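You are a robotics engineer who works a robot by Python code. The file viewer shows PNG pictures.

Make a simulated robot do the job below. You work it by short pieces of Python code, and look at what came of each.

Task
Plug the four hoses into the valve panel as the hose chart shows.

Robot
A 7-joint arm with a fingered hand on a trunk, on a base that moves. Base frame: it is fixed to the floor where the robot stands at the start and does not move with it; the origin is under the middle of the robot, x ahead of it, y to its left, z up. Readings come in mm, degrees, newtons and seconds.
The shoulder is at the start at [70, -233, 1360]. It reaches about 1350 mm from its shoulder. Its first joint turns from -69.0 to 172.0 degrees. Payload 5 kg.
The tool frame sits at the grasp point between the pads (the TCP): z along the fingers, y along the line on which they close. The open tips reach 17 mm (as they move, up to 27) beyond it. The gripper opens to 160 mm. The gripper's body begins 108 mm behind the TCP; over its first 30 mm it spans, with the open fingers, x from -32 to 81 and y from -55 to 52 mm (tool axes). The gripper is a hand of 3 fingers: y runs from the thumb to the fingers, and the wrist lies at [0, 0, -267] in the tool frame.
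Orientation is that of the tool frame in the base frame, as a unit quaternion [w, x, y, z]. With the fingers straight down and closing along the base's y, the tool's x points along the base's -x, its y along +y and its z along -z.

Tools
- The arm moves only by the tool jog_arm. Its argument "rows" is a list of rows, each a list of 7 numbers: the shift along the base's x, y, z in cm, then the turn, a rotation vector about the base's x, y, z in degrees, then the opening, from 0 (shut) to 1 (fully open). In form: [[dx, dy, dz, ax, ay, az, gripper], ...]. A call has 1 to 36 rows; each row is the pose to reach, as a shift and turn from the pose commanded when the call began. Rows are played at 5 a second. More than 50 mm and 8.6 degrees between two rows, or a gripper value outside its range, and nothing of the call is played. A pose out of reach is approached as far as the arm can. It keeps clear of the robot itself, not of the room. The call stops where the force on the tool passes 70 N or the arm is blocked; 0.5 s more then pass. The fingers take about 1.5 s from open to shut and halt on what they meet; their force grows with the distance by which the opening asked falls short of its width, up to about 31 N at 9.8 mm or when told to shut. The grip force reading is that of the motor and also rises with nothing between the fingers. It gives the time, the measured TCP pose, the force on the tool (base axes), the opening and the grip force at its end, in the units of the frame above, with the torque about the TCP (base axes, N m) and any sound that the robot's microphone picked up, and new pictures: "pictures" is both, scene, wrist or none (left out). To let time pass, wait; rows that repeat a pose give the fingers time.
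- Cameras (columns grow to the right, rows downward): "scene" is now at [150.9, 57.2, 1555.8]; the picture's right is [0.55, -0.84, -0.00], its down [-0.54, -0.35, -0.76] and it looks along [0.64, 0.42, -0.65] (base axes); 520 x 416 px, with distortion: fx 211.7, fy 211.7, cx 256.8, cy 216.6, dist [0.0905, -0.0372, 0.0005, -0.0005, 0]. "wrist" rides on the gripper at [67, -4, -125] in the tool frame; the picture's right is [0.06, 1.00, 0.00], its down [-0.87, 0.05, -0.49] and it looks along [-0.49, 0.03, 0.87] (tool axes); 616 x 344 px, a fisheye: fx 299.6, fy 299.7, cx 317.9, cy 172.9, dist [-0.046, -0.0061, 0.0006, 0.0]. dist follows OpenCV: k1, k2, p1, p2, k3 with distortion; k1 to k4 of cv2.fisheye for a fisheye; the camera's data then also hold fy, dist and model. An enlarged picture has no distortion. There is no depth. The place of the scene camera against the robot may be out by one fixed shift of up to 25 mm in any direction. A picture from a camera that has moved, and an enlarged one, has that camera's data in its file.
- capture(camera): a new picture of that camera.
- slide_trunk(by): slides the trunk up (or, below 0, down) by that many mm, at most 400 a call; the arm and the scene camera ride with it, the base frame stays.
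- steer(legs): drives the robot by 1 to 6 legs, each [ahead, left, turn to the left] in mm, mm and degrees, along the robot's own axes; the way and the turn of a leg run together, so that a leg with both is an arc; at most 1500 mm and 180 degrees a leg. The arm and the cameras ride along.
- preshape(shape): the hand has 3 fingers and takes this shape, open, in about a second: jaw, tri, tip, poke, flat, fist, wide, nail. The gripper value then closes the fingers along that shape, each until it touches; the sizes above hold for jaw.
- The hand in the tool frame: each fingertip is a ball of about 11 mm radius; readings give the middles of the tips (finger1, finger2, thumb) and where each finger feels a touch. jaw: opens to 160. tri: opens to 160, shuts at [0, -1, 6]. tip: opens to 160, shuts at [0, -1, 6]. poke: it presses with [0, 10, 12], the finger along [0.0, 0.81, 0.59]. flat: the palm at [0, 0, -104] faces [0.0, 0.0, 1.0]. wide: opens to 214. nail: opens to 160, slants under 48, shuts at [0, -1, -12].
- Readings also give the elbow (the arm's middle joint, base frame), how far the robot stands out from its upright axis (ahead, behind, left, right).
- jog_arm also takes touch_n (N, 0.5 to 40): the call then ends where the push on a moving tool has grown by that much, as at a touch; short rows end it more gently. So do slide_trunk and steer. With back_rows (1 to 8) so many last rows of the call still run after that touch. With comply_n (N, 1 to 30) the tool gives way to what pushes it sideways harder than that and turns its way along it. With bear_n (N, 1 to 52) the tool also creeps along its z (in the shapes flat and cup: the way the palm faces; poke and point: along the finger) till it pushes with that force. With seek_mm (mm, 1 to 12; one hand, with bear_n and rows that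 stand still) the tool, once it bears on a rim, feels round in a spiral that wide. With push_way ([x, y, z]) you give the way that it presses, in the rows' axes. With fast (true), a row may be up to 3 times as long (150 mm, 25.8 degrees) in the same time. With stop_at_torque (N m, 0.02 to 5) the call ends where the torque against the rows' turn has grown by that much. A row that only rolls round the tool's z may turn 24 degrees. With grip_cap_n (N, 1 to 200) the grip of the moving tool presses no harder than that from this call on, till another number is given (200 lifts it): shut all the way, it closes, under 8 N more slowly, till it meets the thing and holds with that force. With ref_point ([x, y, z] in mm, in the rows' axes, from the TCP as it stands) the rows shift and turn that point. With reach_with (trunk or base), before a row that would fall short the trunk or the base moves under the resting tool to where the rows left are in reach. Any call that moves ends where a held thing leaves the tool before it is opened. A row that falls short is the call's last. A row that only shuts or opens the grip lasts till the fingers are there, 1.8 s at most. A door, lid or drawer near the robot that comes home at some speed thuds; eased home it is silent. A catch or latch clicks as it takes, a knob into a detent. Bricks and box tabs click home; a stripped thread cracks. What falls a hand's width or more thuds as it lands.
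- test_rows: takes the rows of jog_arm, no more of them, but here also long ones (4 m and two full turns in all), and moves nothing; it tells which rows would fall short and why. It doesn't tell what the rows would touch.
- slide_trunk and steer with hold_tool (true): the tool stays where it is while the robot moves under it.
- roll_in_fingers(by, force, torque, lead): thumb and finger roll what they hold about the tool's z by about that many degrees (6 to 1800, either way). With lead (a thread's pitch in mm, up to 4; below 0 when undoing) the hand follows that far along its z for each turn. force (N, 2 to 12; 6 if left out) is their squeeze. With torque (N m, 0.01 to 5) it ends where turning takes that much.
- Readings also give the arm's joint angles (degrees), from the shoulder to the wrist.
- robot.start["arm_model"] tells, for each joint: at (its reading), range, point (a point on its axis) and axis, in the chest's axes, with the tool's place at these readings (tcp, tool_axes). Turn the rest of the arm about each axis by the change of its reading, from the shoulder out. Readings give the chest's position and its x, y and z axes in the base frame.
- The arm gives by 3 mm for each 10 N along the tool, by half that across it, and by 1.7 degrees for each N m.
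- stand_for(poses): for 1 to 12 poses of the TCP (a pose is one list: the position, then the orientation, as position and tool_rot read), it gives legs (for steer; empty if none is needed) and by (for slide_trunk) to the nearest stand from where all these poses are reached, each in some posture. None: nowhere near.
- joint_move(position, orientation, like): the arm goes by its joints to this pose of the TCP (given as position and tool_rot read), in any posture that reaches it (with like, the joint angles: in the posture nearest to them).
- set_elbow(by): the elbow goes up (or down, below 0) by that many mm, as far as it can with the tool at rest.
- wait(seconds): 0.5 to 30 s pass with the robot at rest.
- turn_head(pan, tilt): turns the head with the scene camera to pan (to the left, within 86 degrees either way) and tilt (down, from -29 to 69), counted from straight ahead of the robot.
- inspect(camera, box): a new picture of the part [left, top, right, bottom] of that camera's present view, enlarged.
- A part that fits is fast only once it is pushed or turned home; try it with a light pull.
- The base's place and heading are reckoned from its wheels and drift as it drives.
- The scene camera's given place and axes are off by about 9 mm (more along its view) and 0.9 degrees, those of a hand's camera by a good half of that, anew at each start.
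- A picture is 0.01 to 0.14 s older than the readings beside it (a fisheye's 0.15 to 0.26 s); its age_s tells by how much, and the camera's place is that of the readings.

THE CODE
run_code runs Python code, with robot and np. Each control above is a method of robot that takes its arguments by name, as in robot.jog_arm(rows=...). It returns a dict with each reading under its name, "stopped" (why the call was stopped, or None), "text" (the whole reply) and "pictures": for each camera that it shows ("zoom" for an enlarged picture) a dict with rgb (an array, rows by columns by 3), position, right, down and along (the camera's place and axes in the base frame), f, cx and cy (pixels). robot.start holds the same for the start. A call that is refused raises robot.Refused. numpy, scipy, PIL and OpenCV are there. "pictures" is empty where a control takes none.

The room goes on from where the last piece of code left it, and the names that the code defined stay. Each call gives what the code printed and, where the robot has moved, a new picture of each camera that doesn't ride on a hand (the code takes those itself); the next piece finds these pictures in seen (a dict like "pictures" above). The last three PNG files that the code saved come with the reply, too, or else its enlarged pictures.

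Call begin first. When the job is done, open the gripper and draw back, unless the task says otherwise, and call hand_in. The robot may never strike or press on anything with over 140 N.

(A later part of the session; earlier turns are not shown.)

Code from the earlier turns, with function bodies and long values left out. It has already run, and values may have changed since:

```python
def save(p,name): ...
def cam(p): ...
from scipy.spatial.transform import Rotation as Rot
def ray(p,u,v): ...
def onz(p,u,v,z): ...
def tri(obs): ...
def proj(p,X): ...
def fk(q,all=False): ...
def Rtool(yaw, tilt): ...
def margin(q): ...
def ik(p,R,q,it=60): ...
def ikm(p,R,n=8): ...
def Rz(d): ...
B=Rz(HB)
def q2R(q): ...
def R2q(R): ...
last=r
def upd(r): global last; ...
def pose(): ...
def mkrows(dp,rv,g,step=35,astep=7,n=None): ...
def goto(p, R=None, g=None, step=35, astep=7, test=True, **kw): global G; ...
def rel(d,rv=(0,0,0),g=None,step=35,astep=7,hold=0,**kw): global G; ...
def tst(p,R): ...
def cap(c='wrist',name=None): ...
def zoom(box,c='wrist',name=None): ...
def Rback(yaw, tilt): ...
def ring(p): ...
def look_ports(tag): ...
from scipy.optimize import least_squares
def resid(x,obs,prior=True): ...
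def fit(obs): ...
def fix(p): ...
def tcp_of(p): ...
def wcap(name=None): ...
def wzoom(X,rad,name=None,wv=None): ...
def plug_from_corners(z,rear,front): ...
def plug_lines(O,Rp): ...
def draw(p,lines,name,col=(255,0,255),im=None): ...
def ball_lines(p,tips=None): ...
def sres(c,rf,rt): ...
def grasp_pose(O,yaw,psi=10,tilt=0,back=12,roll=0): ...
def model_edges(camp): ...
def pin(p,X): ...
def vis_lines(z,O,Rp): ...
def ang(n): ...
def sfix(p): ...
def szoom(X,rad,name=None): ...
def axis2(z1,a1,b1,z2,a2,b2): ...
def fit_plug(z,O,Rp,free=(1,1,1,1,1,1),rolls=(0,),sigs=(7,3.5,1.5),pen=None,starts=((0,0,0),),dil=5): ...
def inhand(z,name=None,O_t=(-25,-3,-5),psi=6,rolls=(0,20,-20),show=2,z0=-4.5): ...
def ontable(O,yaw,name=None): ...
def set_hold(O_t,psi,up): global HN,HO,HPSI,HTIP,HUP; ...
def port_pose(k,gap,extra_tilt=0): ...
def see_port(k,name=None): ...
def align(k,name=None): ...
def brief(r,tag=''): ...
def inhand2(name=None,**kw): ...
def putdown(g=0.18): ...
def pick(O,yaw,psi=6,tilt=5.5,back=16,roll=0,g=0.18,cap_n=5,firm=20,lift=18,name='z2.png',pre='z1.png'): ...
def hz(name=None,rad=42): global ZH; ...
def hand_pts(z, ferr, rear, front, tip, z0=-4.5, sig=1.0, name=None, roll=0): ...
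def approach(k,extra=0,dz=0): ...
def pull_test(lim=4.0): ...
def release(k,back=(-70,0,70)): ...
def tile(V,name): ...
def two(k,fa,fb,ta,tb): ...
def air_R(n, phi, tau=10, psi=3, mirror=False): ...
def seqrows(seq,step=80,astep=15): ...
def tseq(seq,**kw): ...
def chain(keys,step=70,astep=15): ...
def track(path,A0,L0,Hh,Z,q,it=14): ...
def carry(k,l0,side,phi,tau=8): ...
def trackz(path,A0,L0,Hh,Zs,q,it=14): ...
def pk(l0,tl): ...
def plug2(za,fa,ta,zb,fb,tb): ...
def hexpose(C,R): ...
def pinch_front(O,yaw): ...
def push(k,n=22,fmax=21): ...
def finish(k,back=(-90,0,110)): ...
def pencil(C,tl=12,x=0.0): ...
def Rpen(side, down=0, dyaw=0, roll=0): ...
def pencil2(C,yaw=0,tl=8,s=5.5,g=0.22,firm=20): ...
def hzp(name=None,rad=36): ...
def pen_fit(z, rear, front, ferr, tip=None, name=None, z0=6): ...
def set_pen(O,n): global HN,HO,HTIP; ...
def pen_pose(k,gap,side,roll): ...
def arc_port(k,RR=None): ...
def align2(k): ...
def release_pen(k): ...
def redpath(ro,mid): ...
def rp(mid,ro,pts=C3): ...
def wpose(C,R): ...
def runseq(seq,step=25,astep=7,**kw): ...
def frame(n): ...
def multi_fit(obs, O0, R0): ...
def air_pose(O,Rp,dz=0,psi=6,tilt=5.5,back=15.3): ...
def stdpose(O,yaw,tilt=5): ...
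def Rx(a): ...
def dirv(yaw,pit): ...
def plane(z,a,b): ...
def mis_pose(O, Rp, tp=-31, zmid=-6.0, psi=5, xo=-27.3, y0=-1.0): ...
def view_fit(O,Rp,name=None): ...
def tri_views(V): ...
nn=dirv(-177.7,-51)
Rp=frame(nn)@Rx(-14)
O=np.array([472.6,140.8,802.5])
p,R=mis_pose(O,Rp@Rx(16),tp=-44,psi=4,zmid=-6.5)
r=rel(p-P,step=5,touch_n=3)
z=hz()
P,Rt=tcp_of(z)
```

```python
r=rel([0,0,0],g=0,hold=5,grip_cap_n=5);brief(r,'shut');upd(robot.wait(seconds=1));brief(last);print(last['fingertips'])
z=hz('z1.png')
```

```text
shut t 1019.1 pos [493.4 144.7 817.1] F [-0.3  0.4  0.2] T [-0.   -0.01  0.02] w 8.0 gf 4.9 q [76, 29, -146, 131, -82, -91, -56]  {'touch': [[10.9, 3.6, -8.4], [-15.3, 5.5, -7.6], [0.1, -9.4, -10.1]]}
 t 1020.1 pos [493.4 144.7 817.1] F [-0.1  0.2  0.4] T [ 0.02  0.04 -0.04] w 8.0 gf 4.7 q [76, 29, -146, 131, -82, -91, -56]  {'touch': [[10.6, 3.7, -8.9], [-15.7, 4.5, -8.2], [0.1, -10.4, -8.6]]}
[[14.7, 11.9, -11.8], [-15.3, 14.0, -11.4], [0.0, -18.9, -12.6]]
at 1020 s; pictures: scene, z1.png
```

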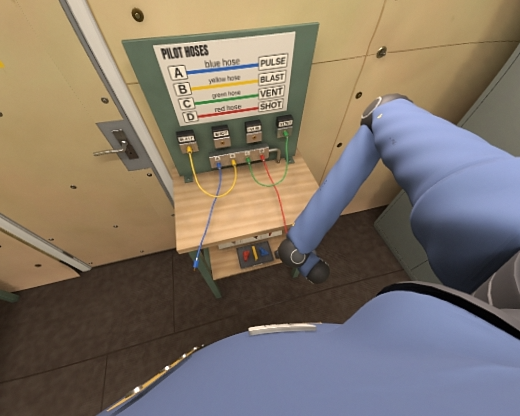

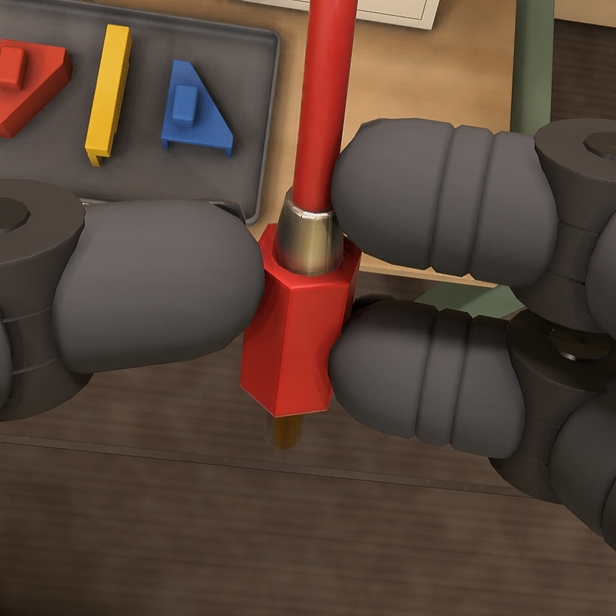

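```python
r=rel([0,0,0],g=0,hold=4,grip_cap_n=12);upd(robot.wait(seconds=1));brief(last);z=hz('z1.png')
r=rel([0,0,0],g=0,hold=4,grip_cap_n=18);upd(robot.wait(seconds=1));brief(last);z=hz('z2.png')
upd(robot.wait(seconds=3));brief(last);z=hz('z3.png');print(last['fingertips'])
```

```text
t 1022.3 pos [493.4 144.7 817.1] F [-0.   0.7  0.3] T [0.   0.   0.05] w 6.6 gf 12.0 q [76, 29, -146, 131, -82, -91, -56]  {'touch': [[11.4, 5.0, -9.3], [-14.5, 4.7, -8.8], [-0.3, -8.9, -9.6]]}
 t 1024.4 pos [493.4 144.7 817.1] F [-0.6  0.8 -0.2] T [ 0.05 -0.01 -0.02] w 6.1 gf 17.8 q [76, 29, -146, 131, -82, -91, -56]  {'touch': [[11.3, 5.0, -8.9], [-14.5, 4.5, -9.0], [0.8, -9.1, -9.9]]}
 t 1027.4 pos [493.4 144.7 817.1] F [ 0.6 -0.5  0.2] T [ 0.01 -0.   -0.01] w 6.1 gf 18.1 q [76, 29, -146, 131, -82, -91, -56]  {'touch': [[10.8, 5.0, -8.1], [-13.4, 5.6, -8.9], [0.2, -9.5, -10.1]]}
[[14.7, 11.9, -11.8], [-14.8, 13.2, -11.6], [-0.4, -18.1, -14.6]]
at 1027 s; pictures: scene, z1.png, z2.png, z3.png
```

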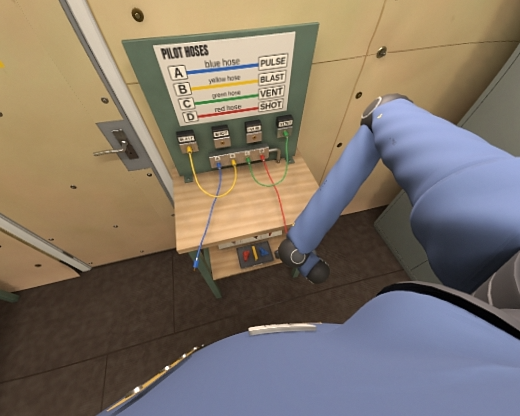

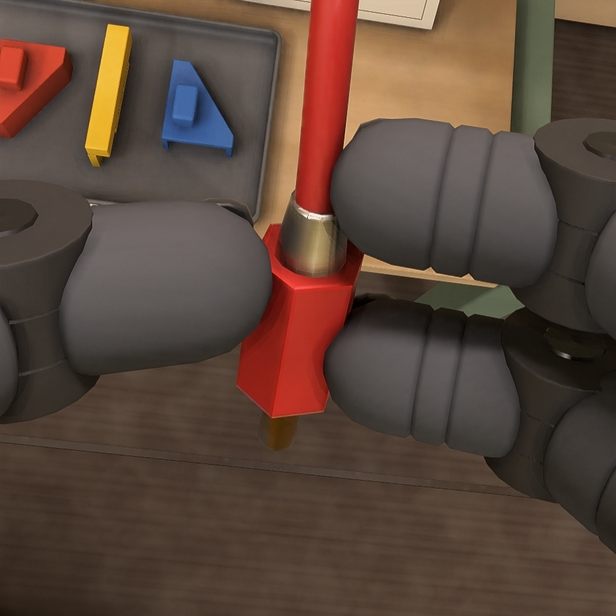

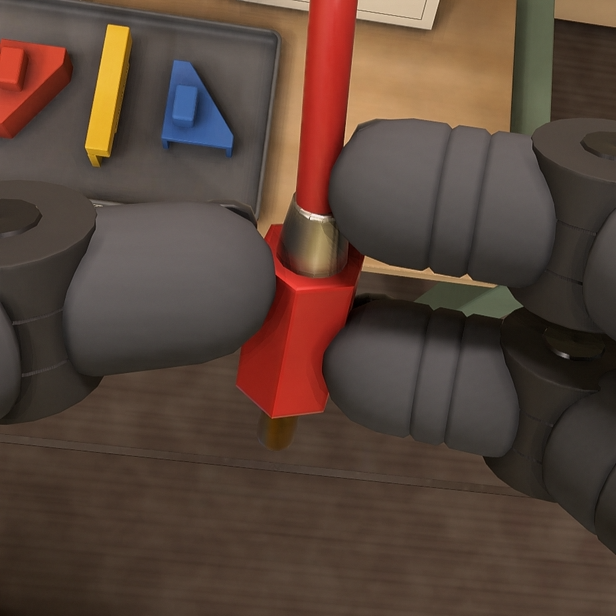

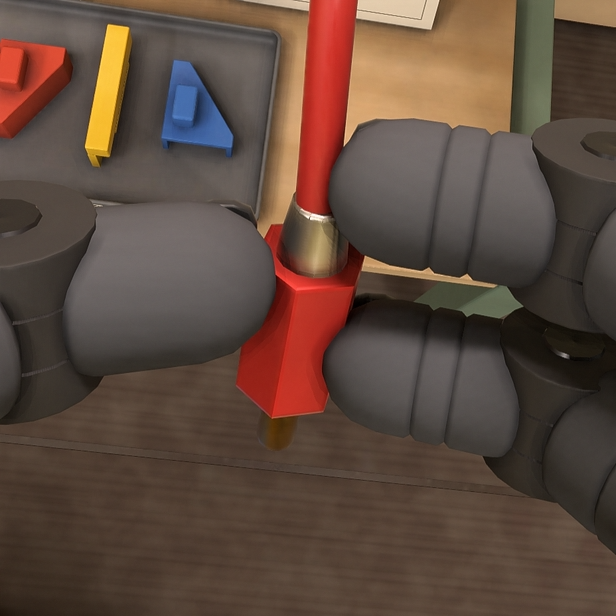

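```python
r=rel([0,0,0],g=0,hold=2,grip_cap_n=20);z=hz()
for ro in (16,-16):
    v=hand_pts(z,None,(322,288),(300,414),None,z0=-4.2,roll=ro)
P,Rt=tcp_of(z);s_,O2,Rp2=fit_plug(z,O,Rp,sigs=(7,3.5,1.5),starts=[(0,0,0),(0,0,-2)],dil=3)[0]
print(s_,Rt.T@(O2-P),Rt.T@Rp2);draw(z,vis_lines(z,O2,Rp2),'z1.png')
carry_red=[stdpose([480,150,860],180,-28),stdpose([500,220,930],155,-5),stdpose([560,320,990],115,0),stdpose([640,370,1040],75,5),stdpose([760,350,1070],25,5),stdpose([850,321,1058],0,5)]
print(tseq(carry_red+[stdpose([923,321,1056],0,8)],step=50,astep=10))
```

```text
O [-28.6   1.6  -0.5] psi,up [ 4.2 -8.2] res [-0.  0. -0.  0.  0.]
O [-28.3  -2.6  -0.5] psi,up [ 4.2 -8.2] res [0. 0. 0. 0. 0.]
0.27910848906422675 [-30.29818409  -3.29199614   2.13188376] [[-0.98278227 -0.07840462 -0.16744048]
 [-0.12507004  0.9488029   0.28985958]
 [ 0.13613618  0.30586318 -0.94227979]]
27 would fall short: row 1, 2, 3, 4, 5, 6, 7 (row 1: joint 3, 5 at its end (1 is at the shoulder); short by 25.0 mm and 8.0 degrees; another posture of the arm reaches the last pose; with reach_with the robot looks for a place from which the rows are in reach)
at 1028 s; pictures: scene, z1.png
```

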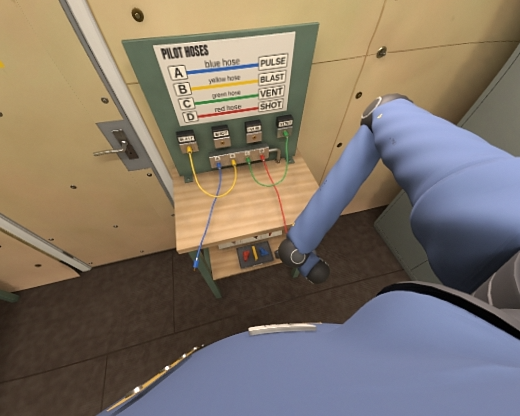

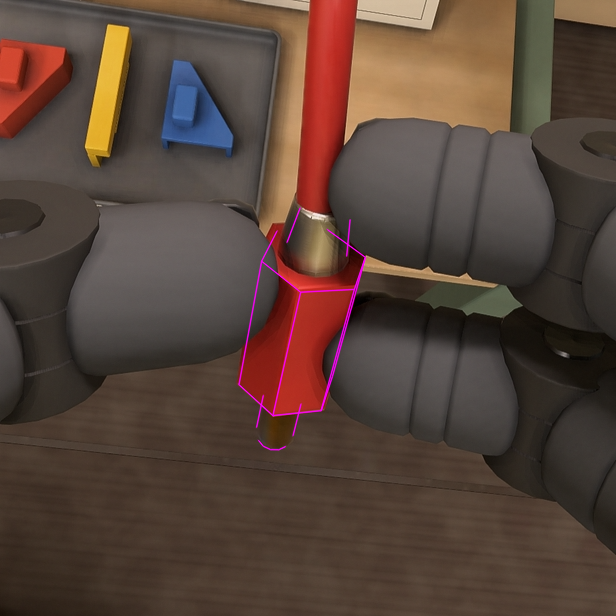

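```python
P,Rt=pose();P=B.T@P;Rt=B.T@Rt
cands={
'a':[(P+[0,0,40],Rt),stdpose([490,130,880],185,-28),stdpose([500,150,920],178,-5)],
'b':[(P+[10,-10,20],Rt),stdpose([495,120,860],188,-25),stdpose([500,150,910],180,-5)],
'c':[stdpose([480,135,830],186,-32),stdpose([490,135,880],186,-15),stdpose([500,170,920],170,0)],
'd':[stdpose([490,130,850],190,-35),stdpose([505,135,900],188,-15),stdpose([510,170,930],170,0)],
}
for k,c in cands.items():
    print(k,tseq(c+carry_red[1:]+[stdpose([923,321,1056],0,8)],step=50,astep=10)[:200].replace('\n',' '))
```

```text
a 30 would fall short: row 2, 3, 4, 5, 6, 7, 8 (row 2: joint 3, 5 at its end (1 is at the shoulder); short by 17.0 mm and 7.0 degrees; another posture of the arm reaches the last pose; with reach_with t
b 30 would fall short: row 2, 3, 4, 5, 6, 7, 8, 9 (row 2: joint 3, 5 at its end (1 is at the shoulder); short by 20.0 mm and 11.0 degrees; another posture of the arm reaches the last pose; with reach_wi
c 30 would fall short: row 1, 2, 3, 4, 5, 6, 7, 8, 9, 10 (row 1: joint 3, 5 at its end (1 is at the shoulder); short by 14.0 mm and 6.0 degrees; another posture of the arm reaches the last pose; with re
d 31 would fall short: row 1, 2, 3, 4, 5, 6, 7, 8, 9, 10 (row 1: joint 3, 5 at its end (1 is at the shoulder); short by 25.0 mm and 6.0 degrees; another posture of the arm reaches the last pose; with re
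at 1028 s; pictures: scene
```

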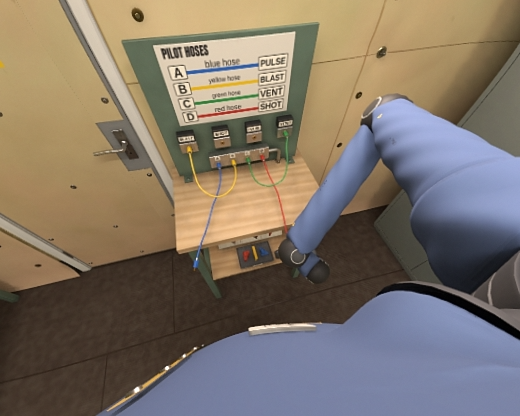

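```python
def rolled(O,yaw,tilt,ro):
    R=Rback(yaw,tilt);R=Rot.from_rotvec(-R[:,0]*ro,degrees=True).as_matrix()@R
    return np.array(O,float)-R@[-27,-2,-2],R
print(Rt.round(2),rolled([0,0,0],186,-44,0)[1].round(2))
ok={}
for ro in (-4,-8,-12):
  for yw in (186,178):
    c=[(P-32*Rt[:,2],Rt),rolled([450,165,835],yw,-42,ro/2),rolled([450,190,860],yw,-30,ro),rolled([480,200,900],yw-8,-14,ro),stdpose([500,220,930],155,-3)]
    t=tseq(c+carry_red[2:]+[stdpose([923,321,1056],0,8)],step=60,astep=12);ok[ro,yw]=c
    print(ro,yw,t[:150].replace('\n',' '))
```

```text
[[ 0.72  0.05  0.69]
 [ 0.09 -1.   -0.03]
 [ 0.69  0.08 -0.72]] [[ 0.72  0.1   0.69]
 [ 0.08 -0.99  0.07]
 [ 0.69  0.   -0.72]]
-4 186 27 would fall short: row 2, 3, 4, 5, 6, 7, 8, 9 (row 2: joint 3, 5 at its end (1 is at the shoulder); short by 11.0 mm and 4.0 degrees; another postur
-4 178 26 would fall short: row 3, 4, 5, 6, 7, 8, 9 (row 3: joint 3, 5 at its end (1 is at the shoulder); short by 7.0 mm and 3.0 degrees; another posture of
-8 186 27 would fall short: row 2, 3, 4, 5, 6, 7, 8, 9 (row 2: joint 3, 5 at its end (1 is at the shoulder); short by 12.0 mm and 6.0 degrees; another postur
-8 178 26 would fall short: row 3, 4, 5, 6, 7, 8, 9 (row 3: joint 3, 5 at its end (1 is at the shoulder); short by 15.0 mm and 7.0 degrees; another posture o
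-12 186 27 would fall short: row 2, 3, 4, 5, 6, 7, 8, 9, 10 (row 2: joint 3, 5 at its end (1 is at the shoulder); short by 16.0 mm and 9.0 degrees; another po
-12 178 26 would fall short: row 2, 3, 4, 5, 6, 7, 8, 9 (row 2: joint 3, 5 at its end (1 is at the shoulder); short by 4.0 mm and 3.0 degrees; another posture
at 1028 s; pictures: scene
```

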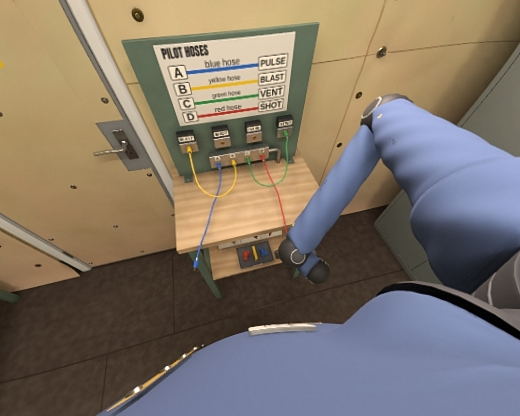

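```python
def fkb(q):
    Pc=np.array(last['chest position']);Rc=np.array(last['chest axes']).T
    t,R_=fk(q);return B.T@(Pc+Rc@t),B.T@Rc@R_
qn=np.array(last['joint angles']);print(fkb(qn)[0],P)
off=P-fkb(qn)[0]
for qt in ([86,52,-123,137,-64,-43,-95],[80,40,-128,135,-66,-55,-85],[78,36,-132,134,-66,-62,-80]):
    ws=[fkb(qn+(np.array(qt)-qn)*s) for s in (.15,.3,.5,.75,1)];ws=[(a+off,b) for a,b in ws]
    print([a.round().tolist() for a,b in ws],ang(-ws[-1][1][:,0]),ws[-1][1][:,2].round(2))
    print(tseq(ws+[stdpose([500,220,930],155,-3)]+carry_red[2:]+[stdpose([923,321,1056],0,8)],step=60,astep=12)[:150].replace('\n',' '))
```

```text
[493.20184479 146.56560691 820.78671008] [493.41531882 144.67996804 817.1       ]
[[496.0, 126.0, 823.0], [496.0, 113.0, 829.0], [493.0, 107.0, 841.0], [490.0, 115.0, 863.0], [491.0, 136.0, 895.0]] [173.9 -15.6] [ 0.27 -0.03 -0.96]
25 every row is in reach 
[[491.0, 140.0, 817.0], [488.0, 139.0, 817.0], [481.0, 143.0, 820.0], [472.0, 157.0, 826.0], [464.0, 181.0, 838.0]] [177.4 -19.3] [ 0.33 -0.06 -0.94]
26 every row is in reach 
[[489.0, 143.0, 815.0], [484.0, 144.0, 813.0], [476.0, 150.0, 811.0], [464.0, 164.0, 811.0], [453.0, 185.0, 815.0]] [177.4 -22.7] [ 0.38 -0.08 -0.92]
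26 every row is in reach
at 1028 s; pictures: scene
```

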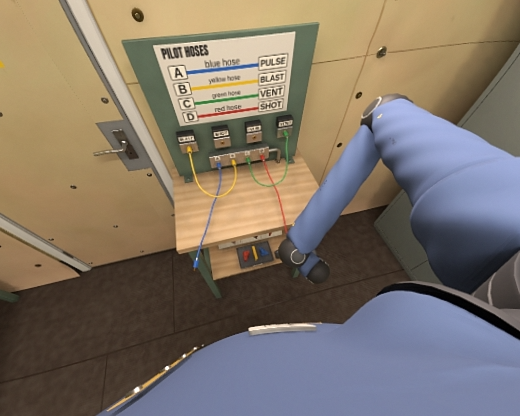

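```python
qt=[86,52,-123,137,-64,-43,-95]
ws=[fkb(qn+(np.array(qt)-qn)*s) for s in (.15,.3,.5,.75,1)];ws=[(a+off,b) for a,b in ws]
ok=runseq(ws+[stdpose([500,220,930],155,-3),carry_red[2]],step=20,astep=5,touch_n=4)
upd(robot.wait(seconds=.5));w=wcap('w.png');z=hz('z1.png');s=szoom([720,230,950],260,'s.png')
```

```text
t 1029.4 pos [499.1 124.1 822.3] F [-0.3  0.1 -0.4] T [-0.04  0.02  0.  ] w 5.0 gf 20.0 q [77, 30, -144, 131, -81, -85, -59]  {'touch': [[10.9, 5.0, -9.4], [-13.7, 5.2, -8.6], [-0.1, -9.2, -9.3]]}
 t 1030.7 pos [495.6 111.2 829.1] F [-0.6 -0.1  1. ] T [-0.01  0.02  0.03] w 5.0 gf 20.1 q [82, 29, -146, 132, -78, -76, -58]  {'touch': [[11.8, 4.8, -9.1], [-14.6, 5.4, -7.8], [0.0, -9.2, -9.3]]}
 t 1031.7 pos [490.4 107.9 842.1] F [-0.2 -0.1 -0.1] T [-0.02 -0.02  0.01] w 5.0 gf 20.0 q [87, 32, -144, 134, -69, -66, -68]  {'touch': [[11.4, 5.1, -9.2], [-13.4, 4.7, -8.1], [0.1, -8.8, -9.2]]}
 t 1033.1 pos [492.3 116.5 862.3] F [ 0.7 -0.1  0.7] T [0.01 0.07 0.01] w 5.0 gf 19.9 q [87, 43, -134, 136, -67, -54, -82]  {'touch': [[11.0, 5.4, -9.0], [-13.9, 5.1, -8.6], [-0.1, -8.6, -8.6]]}
 t 1035.9 pos [490.7 133.9 895.8] F [-0.1 -0.6 -0.6] T [ 0.04  0.02 -0.02] w 5.0 gf 20.1 q [87, 51, -125, 138, -64, -44, -93]  {'touch': [[10.9, 4.7, -8.9], [-13.9, 5.2, -7.8], [0.1, -9.4, -8.8]]}
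 t 1039.9 pos [524.2 207.9 930.6] F [-0.2 -0.5  1.6] T [-0.01  0.   -0.02] w 4.8 gf 19.9 q [93, 41, -119, 131, -69, -19, -68]  {'touch': [[11.0, 5.0, -8.6], [-12.9, 5.0, -6.8], [-0.1, -8.8, -9.3]]}
 t 1044.9 pos [569.3 295.3 987.8] F [ 0.2  0.4 -1.1] T [0.02 0.03 0.01] w 4.8 gf 19.9 q [98, 32, -115, 126, -70, -6, -24]  {'touch': [[11.3, 4.8, -9.0], [-12.7, 5.2, -6.8], [0.2, -9.2, -8.7]]}
at 1045 s; pictures: scene, w.png, z1.png, s.png
```

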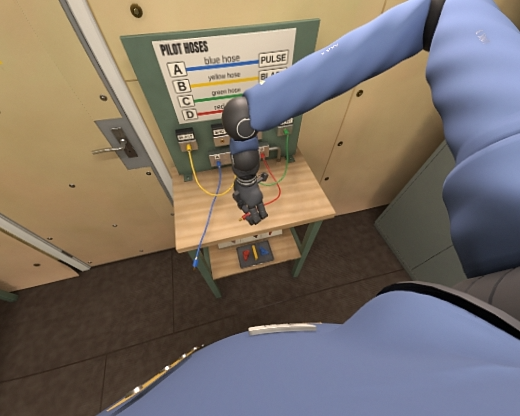

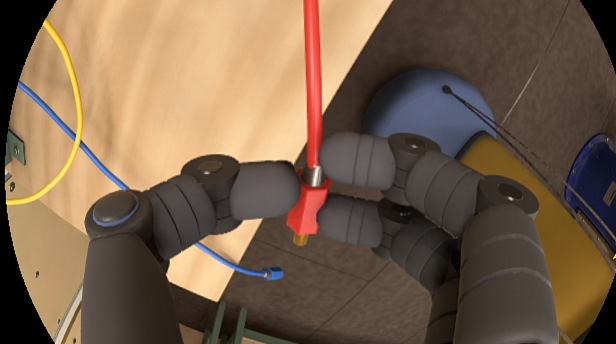

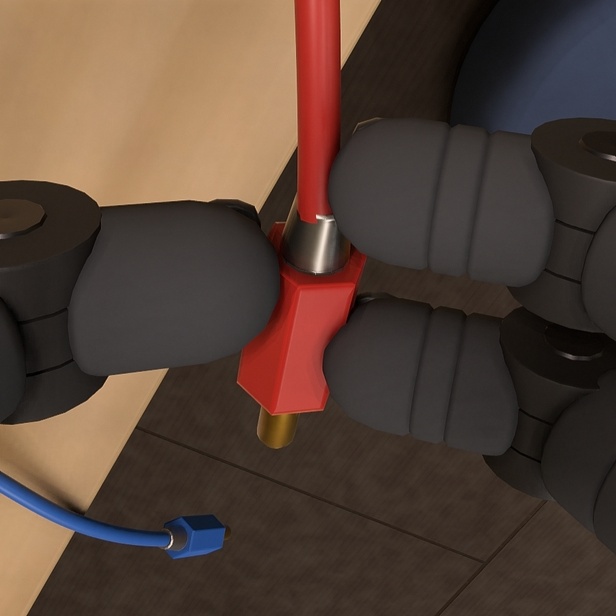

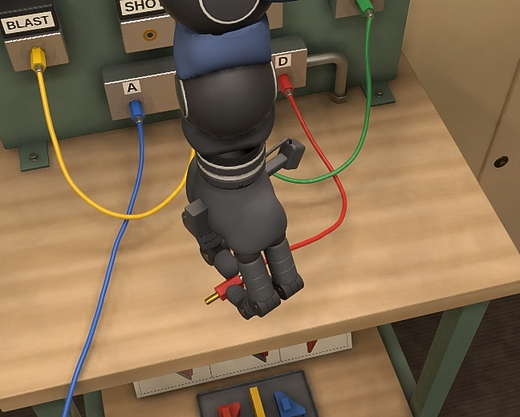

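```python
ok=runseq(carry_red[3:],step=20,astep=5,touch_n=4)
upd(robot.wait(seconds=.5));w=wcap('w.png');z=hz('z1.png');s=szoom([780,230,980],240,'s.png')
```

```text
t 1049.6 pos [ 630.2  344.5 1034.3] F [ 0.5 -0.5 -1.6] T [0.02 0.02 0.01] w 4.8 gf 20.3 q [99, 31, -109, 120, -70, -2, 13]  {'touch': [[11.4, 5.2, -8.3], [-13.5, 5.2, -5.6], [0.6, -8.6, -8.8]]}
 t 1054.4 pos [ 735.6  339.3 1065.8] F [ 0.3 -0.6  0.4] T [0.01 0.01 0.03] w 4.6 gf 19.8 q [102, 28, -109, 108, -71, 2, 54]  {'touch': [[10.5, 4.5, -8.6], [-11.4, 5.1, -4.3], [-1.9, -9.7, -5.9]]}
 t 1058.4 pos [ 824.3  323.5 1054.2] F [ 0.  -0.3 -0.6] T [-0.01 -0.01  0.  ] w 4.4 gf 19.6 q [102, 25, -112, 96, -70, 4, 70]  {'touch': [[11.0, 4.1, -8.5], [-10.8, 5.2, -4.2], [-1.7, -9.3, -5.8]]}
at 1059 s; pictures: scene, w.png, z1.png, s.png
```

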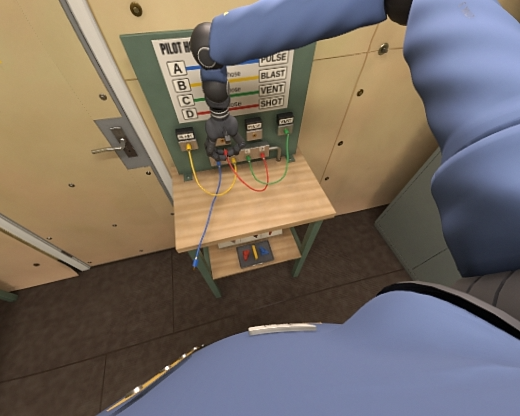

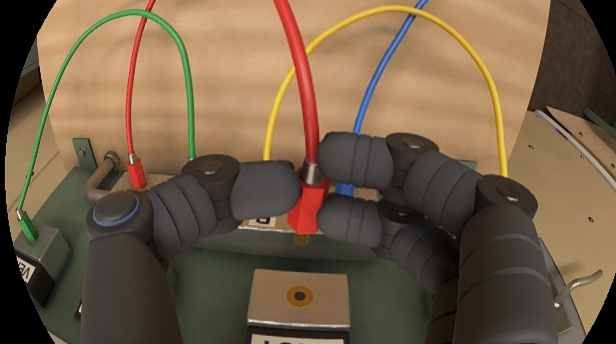

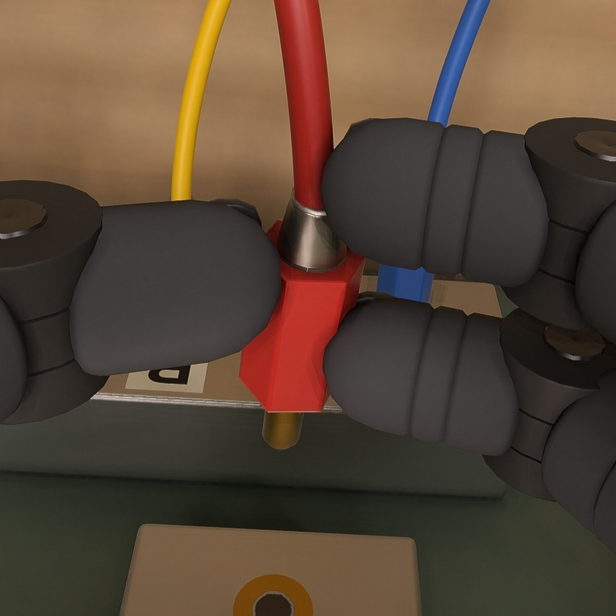

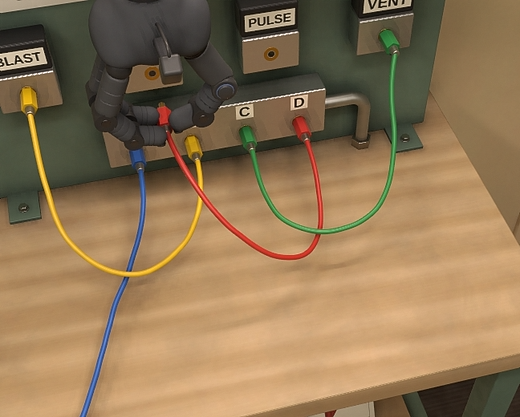

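```python
z=hz('z2.png')
v=hand_pts(z,(311,211),(314,280),(294.5,411),(281,449),z0=-4.2,name='z1.png')
v2=hand_pts(z,(311,211),(314,280),(294.5,411),(281,449),z0=-4.2,sig=30)
X,zz=see_port('SHOT','z3.png');print(X)
```

```text
O [-27.2  -2.1  -0.9] psi,up [ 3.  -7.6] res [ 2.6 -0.2 -2.8  0.4 -1.6 -0.4  1.9  0.3  0.1]
O [-28.4  -2.1   0.6] psi,up [ 3.1 -6.7] res [ 2.6  0.  -2.8  0.1 -1.6 -0.6  1.9  0.5  0.1]
[ 923.5868565   320.18919306 1056.78603007]
at 1059 s; pictures: z2.png, z1.png, z3.png
```

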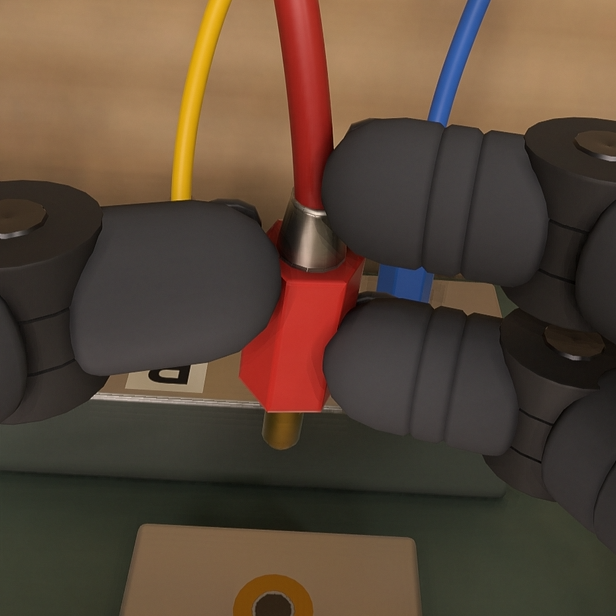

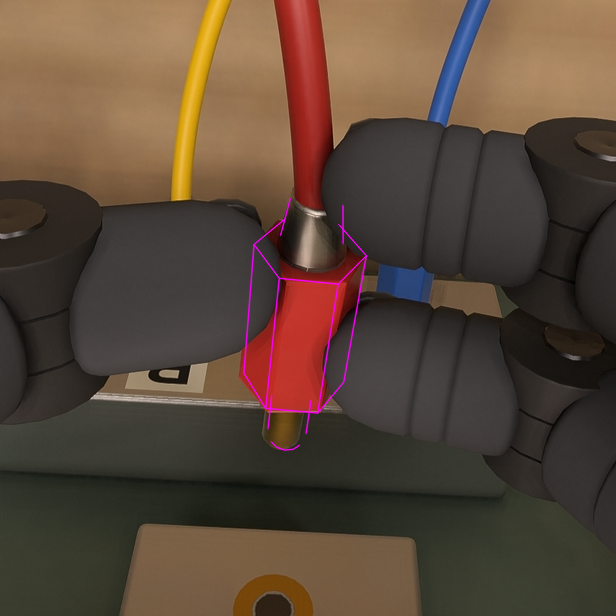

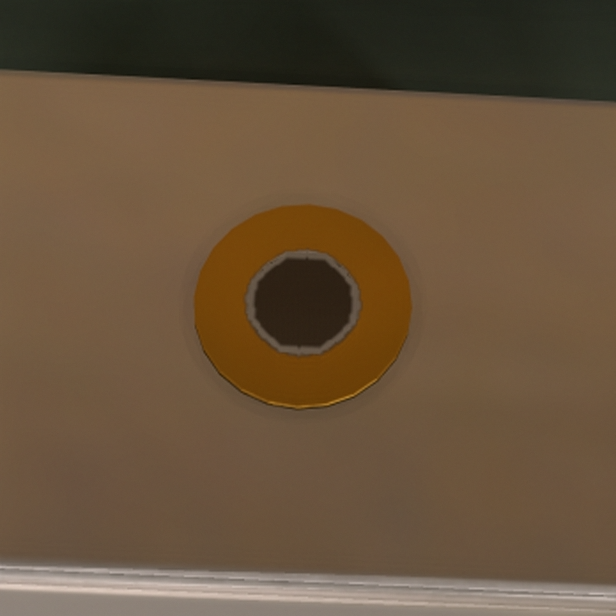

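```python
def hand_pts2(z,ferr,rear,front,tip,z0=-4.2,sig=1.0,name=None):
    P,Rt=tcp_of(z)
    def mk(v,ro):
        Rp=Rt@np.diag([-1,1,-1])@Rz(-v[3])@Rot.from_euler('y',-v[4],degrees=True).as_matrix()@Rx(ro)
        return P+Rt@v[:3],Rp
    def res(v):
        out=[]
        for m,u,ro in zip([[-38,0,3.8],[-28,0,7.5],[0,0,7.5],[15.6,0,3.0]],[ferr,rear,front,tip],[0,v[5],v[5],0]):
            O,Rp=mk(v,ro)
            if u is not None: out+=list((pin(z,O+Rp@m)-u)/2)
        n=Rt.T@Rp[:,0]
        return np.r_[out,(v[2]+(-3-v[0])/n[0]*n[2]-z0)/sig]
    s=least_squares(res,[-27,-2,-2,2,-5,0]);v=s.x;print('O',v[:3].round(1),'psi,up,roll',v[3:].round(1),'res',s.fun.round(1))
    if name: draw(z,vis_lines(z,*mk(v,v[5])),name)
    return v
v=hand_pts2(z,(311,211),(314,280),(294.5,411),(281,449),name='z1.png')
set_hold(v[:3],v[3],v[4])
approach('SHOT')
```

```text
O [-27.2  -2.8  -0.9] psi,up,roll [  3.1  -7.6 -11. ] res [ 0.2 -0.3 -0.4  0.5  0.4 -0.4 -0.2  0.2  0. ]
port seen [ 923.6  321.  1057.3] tip [ 892.8  322.1 1055. ] axis [-0.6 -0.2]
port seen [ 923.6  320.9 1057.5] tip [ 904.2  320.1 1058.4] axis [-0.6 -0.2]
[19.4  0.8 -0.9]
near t 1064.3 pos [ 874.8  321.8 1052.4] F [ 0.4  0.1 -0.5] T [0.01 0.02 0.  ] w 4.4 gf 19.7 q [101, 23, -113, 89, -69, 4, 64]  {'touch': [[10.9, 4.5, -8.3], [-10.8, 4.7, -3.9], [-1.8, -9.4, -6.3]]}
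enter t 1066.8 pos [ 885.9  321.6 1051.5] F [-0.1 -0.6 -1.3] T [0.02 0.04 0.02] w 3.3 gf 19.9 q [101, 22, -113, 87, -69, 4, 62] STOP:stopped in row 9: the force on the tool changed by as much a {'touch': [[10.9, 4.4, -6.8], [-12.9, 5.3, -3.2], [-2.0, -9.7, -4.7]]}
 t 1067.3 pos [ 885.9  321.6 1051.6] F [ 1.2  0.4 -0.9] T [ 0.02 -0.   -0.02] w 3.3 gf 19.7 q [101, 22, -113, 87, -69, 4, 62]  {'touch': [[11.1, 4.1, -7.7], [-13.9, 5.1, -3.4], [-2.0, -9.3, -4.9]]}
depth 5.6 5.2
at 1067 s; pictures: scene, z1.png, z2.png, z3.png
```

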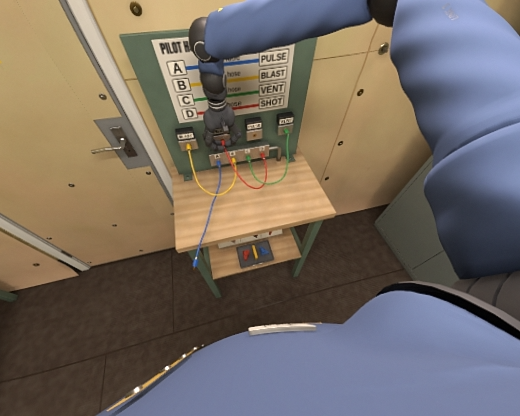

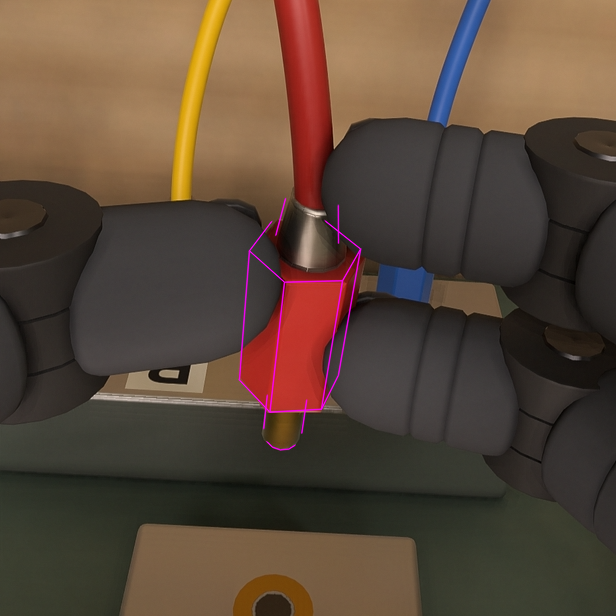

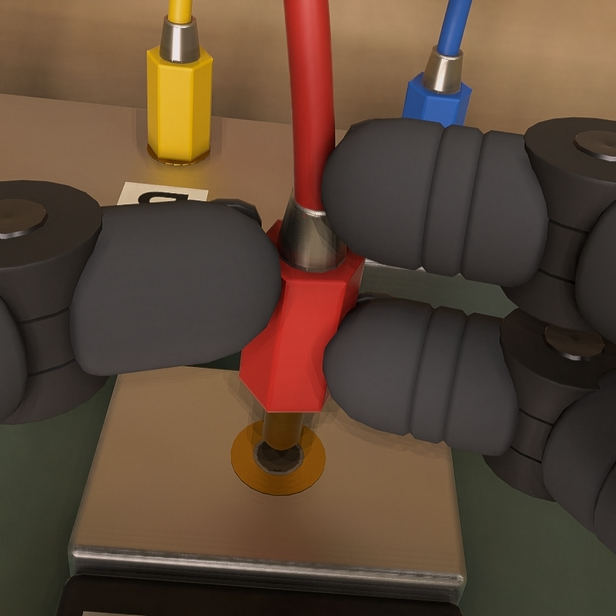

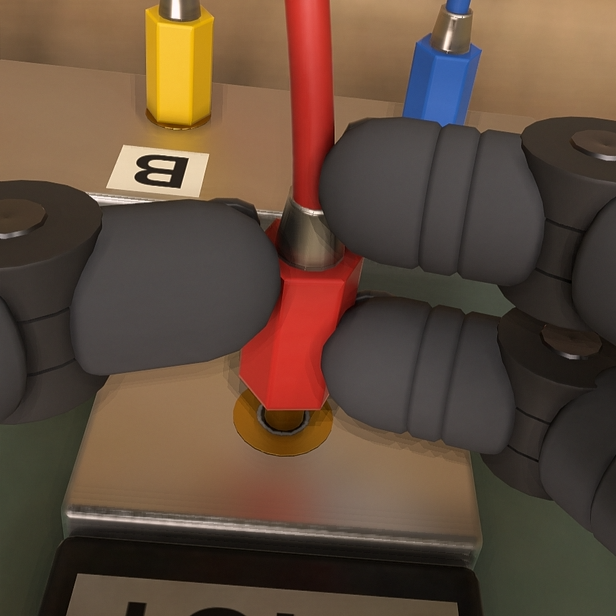

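```python
ok=finish('SHOT');print(ok)
s=szoom([780,230,980],240,'s.png')
```

```text
0 depth 5.2 [-2.5  0.4 -1.4] 3.2 20.2  
1 depth 5.5 [-4.8  0.4 -1.7] 3.2 19.2  
2 depth 7.4 [-2.5  0.2 -2.3] 3.2 20.0  
3 depth 10.4 [-3.8  0.  -1. ] 3.2 20.1  
4 depth 10.7 [-3.1  1.  -0.8] 3.2 20.2  
5 depth 11.1 [-4.5  0.8  0.9] 3.2 20.1  
6 depth 11.4 [-6.   0.8 -0.7] 3.1 20.0  
7 depth 12.0 [-8.4 -0.9  0.4] 3.1 20.1  
8 depth 11.8 [-10.    0.5   0.1] 3.1 20.4  
9 depth 12.3 [-12.6  -0.2   0.3] 3.1 20.2  
10 depth 12.9 [-12.7  -1.7   0. ] 3.1 20.0  
11 depth 14.8 [-9.   1.3 -0.8] 3.1 20.6  
12 depth 16.6 [-9.   2.  -0.6] 3.1 20.1 snap 
 t 1079.0 pos [ 897.2  321.4 1051.7] F [-9.   2.  -0.6] T [ 0.01 -0.03  0.05] w 3.1 gf 20.1 q [101, 22, -113, 85, -69, 5, 61]  {'touch': [[11.0, 3.7, -8.3], [-16.7, 5.8, -3.5], [-2.6, -9.3, -4.6]], 'heard': 'snap'}
 t 1079.7 pos [ 897.5  321.7 1051.7] F [-10.1  -0.2  -0.5] T [ 0.03 -0.09 -0.01] w 3.1 gf 19.5 q [101, 22, -113, 85, -69, 5, 61]  {'touch': [[11.4, 4.3, -7.8], [-14.6, 5.4, -4.2], [-3.4, -8.7, -5.0]]}
pull 897.4 [-5.7  0.3 -0.5]  
pull 897.5 [-7.2 -0.1 -1. ]  
pull 897.4 [-3.2 -0.9 -1. ]  
pull 897.3 [ 1.1 -1.7 -1.6]  
pull 897.1 [ 5.4 -0.4  0.1]  
 t 1085.3 pos [ 896.7  321.4 1051.8] F [ 1.1 -0.6 -0.3] T [0.01 0.02 0.03] w 27.8 gf 0.1 q [101, 22, -113, 85, -69, 5, 61]  {}
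 t 1086.7 pos [ 883.8  320.3 1073.1] F [ 0.3 -0.7 -0.1] T [ 0.02 -0.01 -0.02] w 27.8 gf 0.0 q [102, 23, -112, 88, -70, 5, 62]  {}
True
at 1089 s; pictures: scene, w1.png, z1.png, s.png
```

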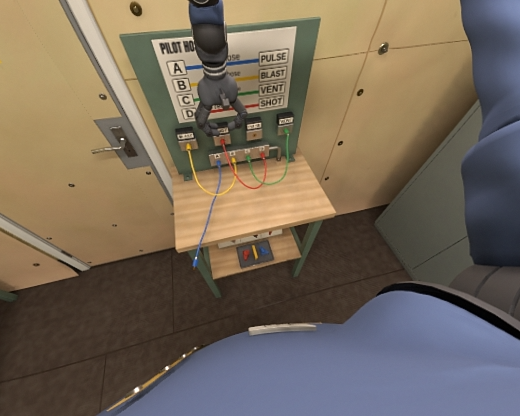

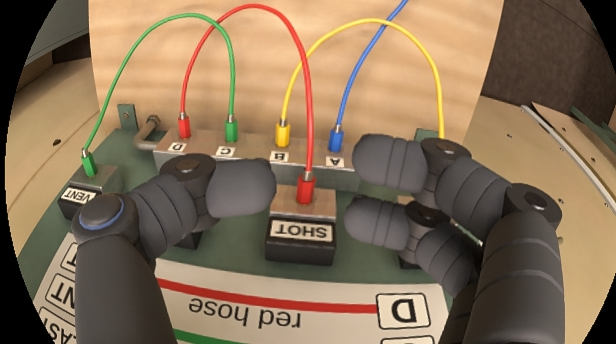

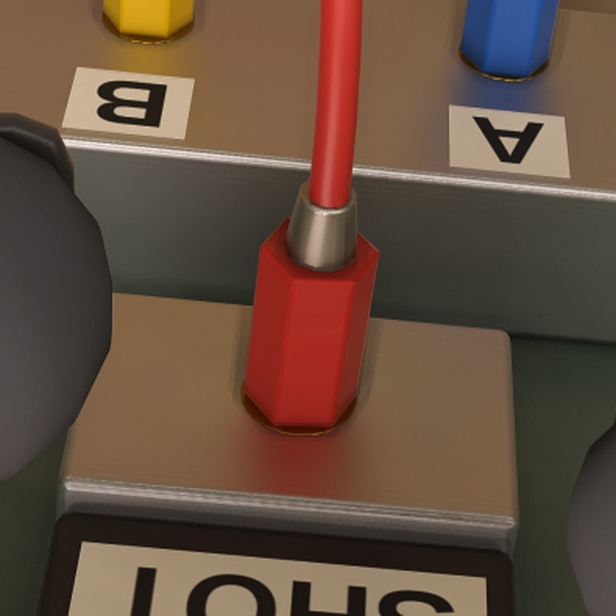

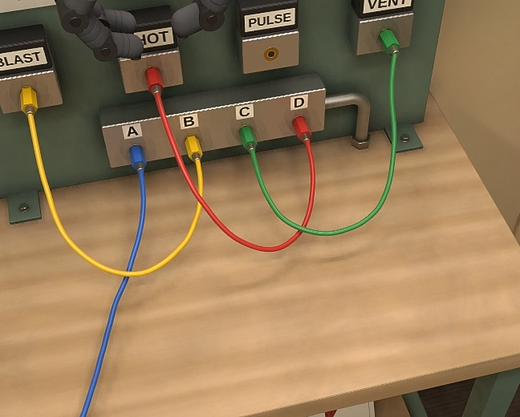

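```python
seq=[([680,420,1150],Rback(30,0)),([560,500,1050],Rback(100,0)),([500,520,920],Rback(160,-12))]
print(tseq(seq));G=0.6
runseq(seq,step=35,astep=8)
upd(robot.wait(seconds=1));w=wcap('w.png');za=wzoom([520,530,835],60,'za.png',w)
```

```text
12 every row is in reach

 t 1090.4 pos [ 681.7  419.8 1150.4] F [0.6 0.7 0.7] T [ 0.01  0.01 -0.01] w 94.5 gf 0.1 q [114, 18, -113, 111, -68, 16, 60]  {}
 t 1092.7 pos [ 558.5  499.5 1048.1] F [0.3 0.1 0.1] T [-0.    0.03 -0.01] w 94.5 gf 0.1 q [110, 7, -118, 119, -59, 6, 9]  {}
 t 1094.7 pos [500.9 521.6 922.5] F [-0.4  0.5  0.6] T [-0.03  0.04  0.  ] w 94.5 gf 0.0 q [103, -8, -127, 120, -60, -14, -36]  {}
at 1096 s; pictures: scene, w.png, za.png
```

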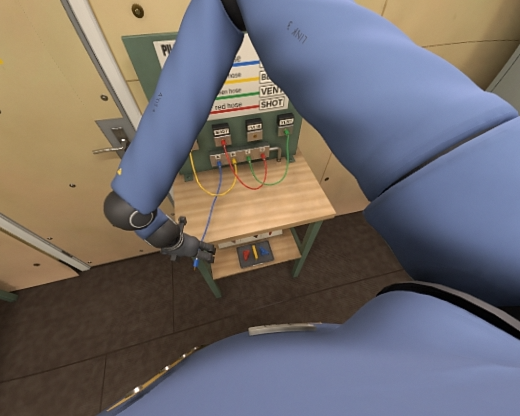

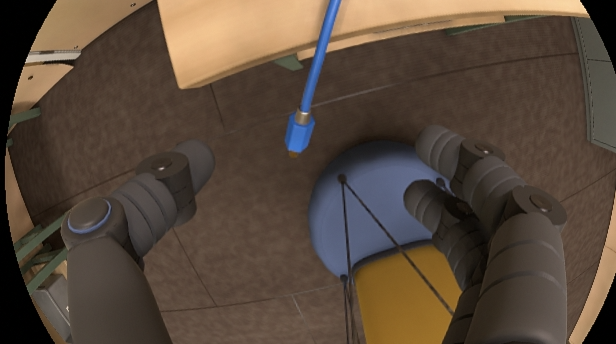

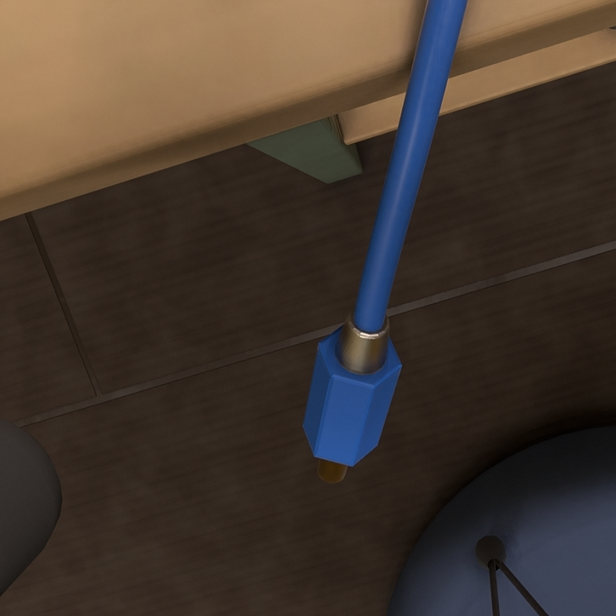

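```python
brief(goto([455,470,915],Rback(155,-15),g=0.9,step=25));upd(robot.wait(seconds=1));w=wcap('w.png');zb=wzoom([505,530,825],50,'zb.png',w)
```

```text
t 1097.4 pos [455.7 468.8 913.3] F [-0.   0.3  0.1] T [ 0.01 -0.    0.02] w 143.9 gf 0.0 q [100, -8, -127, 128, -67, -21, -23]  {}
at 1098 s; pictures: scene, w.png, zb.png
```

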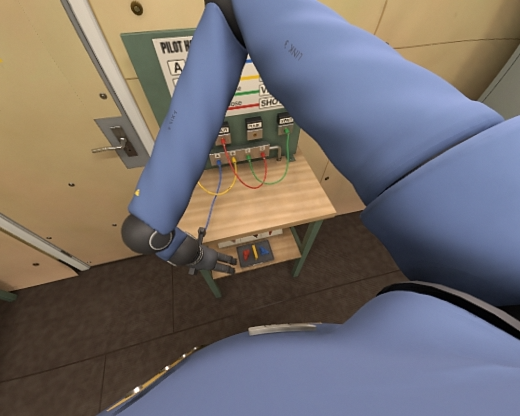

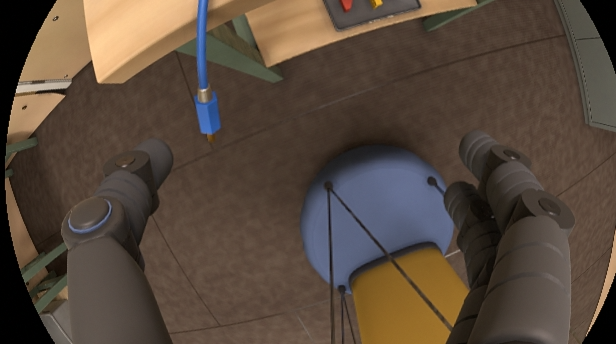

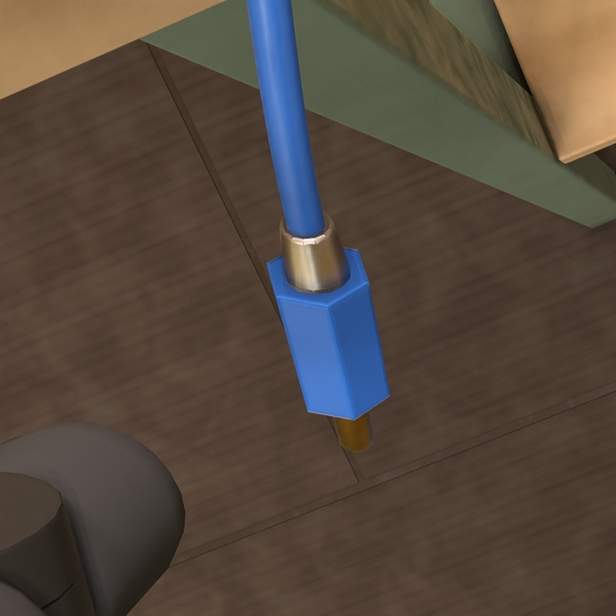

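```python
C,n=plug2(za,(369,324),(332,471),zb,(305,230),(356,440))
obs=[(za,{0:(388,333),1:(401,364),2:(376,385),3:(333,375),4:(319,343)},{1:(378,447),2:(353,466),3:(314,456),4:(304,428)}),
     (zb,{0:(357,250),1:(369,281),2:(329,304),3:(277,296),4:(268,262)},{1:(390,396),2:(355,419),3:(307,411)})]
O,Rp=multi_fit(obs,C+14*n,frame(n))
draw(za,vis_lines(za,O,Rp),'za.png');draw(zb,vis_lines(zb,O,Rp),'zb.png')
carry_blue=[stdpose([510,530,930],140,-10),stdpose([580,520,1000],105,0),stdpose([680,480,1040],60,3),stdpose([760,420,1075],20,5),stdpose([790,300,1090],0,5),stdpose([820,200,1075],0,5),stdpose([923,181,1056],0,8)]
pit=ang(Rp[:,0])[1]
for ro in (0,-12,12):
  for dp in (6,14):
    p,R=mis_pose(O,Rp@Rx(ro),tp=pit+dp,psi=4,zmid=-6.5)
    print(ro,dp,R[:,2].round(2),tseq([(p-45*R[:,2],R),(p,R),(p+[0,0,40],R)]+carry_blue,step=60,astep=12)[:170].replace('\n',' '))
```

```text
[522.2 518.7 857.5] [488.7 539.3 823.2] 52.2 [148.2 -41.1] [0.1, 0.1] [0.1, 0.1]
O [498.1 533.6 832.5] n [148.3 -39.5] roll -0.2 rms 0.9
0 6 [ 0.47 -0.29 -0.83] 25 every row is in reach 
0 14 [ 0.36 -0.24 -0.9 ] 24 every row is in reach 
-12 6 [ 0.56 -0.11 -0.82] 25 every row is in reach 
-12 14 [ 0.46 -0.06 -0.89] 25 every row is in reach 
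12 6 [ 0.35 -0.46 -0.82] 25 would fall short: row 2 (row 2: joint 2, 5 at its end (1 is at the shoulder); short by 10.0 mm and 3.0 degrees; another posture of the arm reaches the last pose; with 
12 14 [ 0.24 -0.4  -0.88] 24 every row is in reach
at 1098 s; pictures: scene, za.png, zb.png
```

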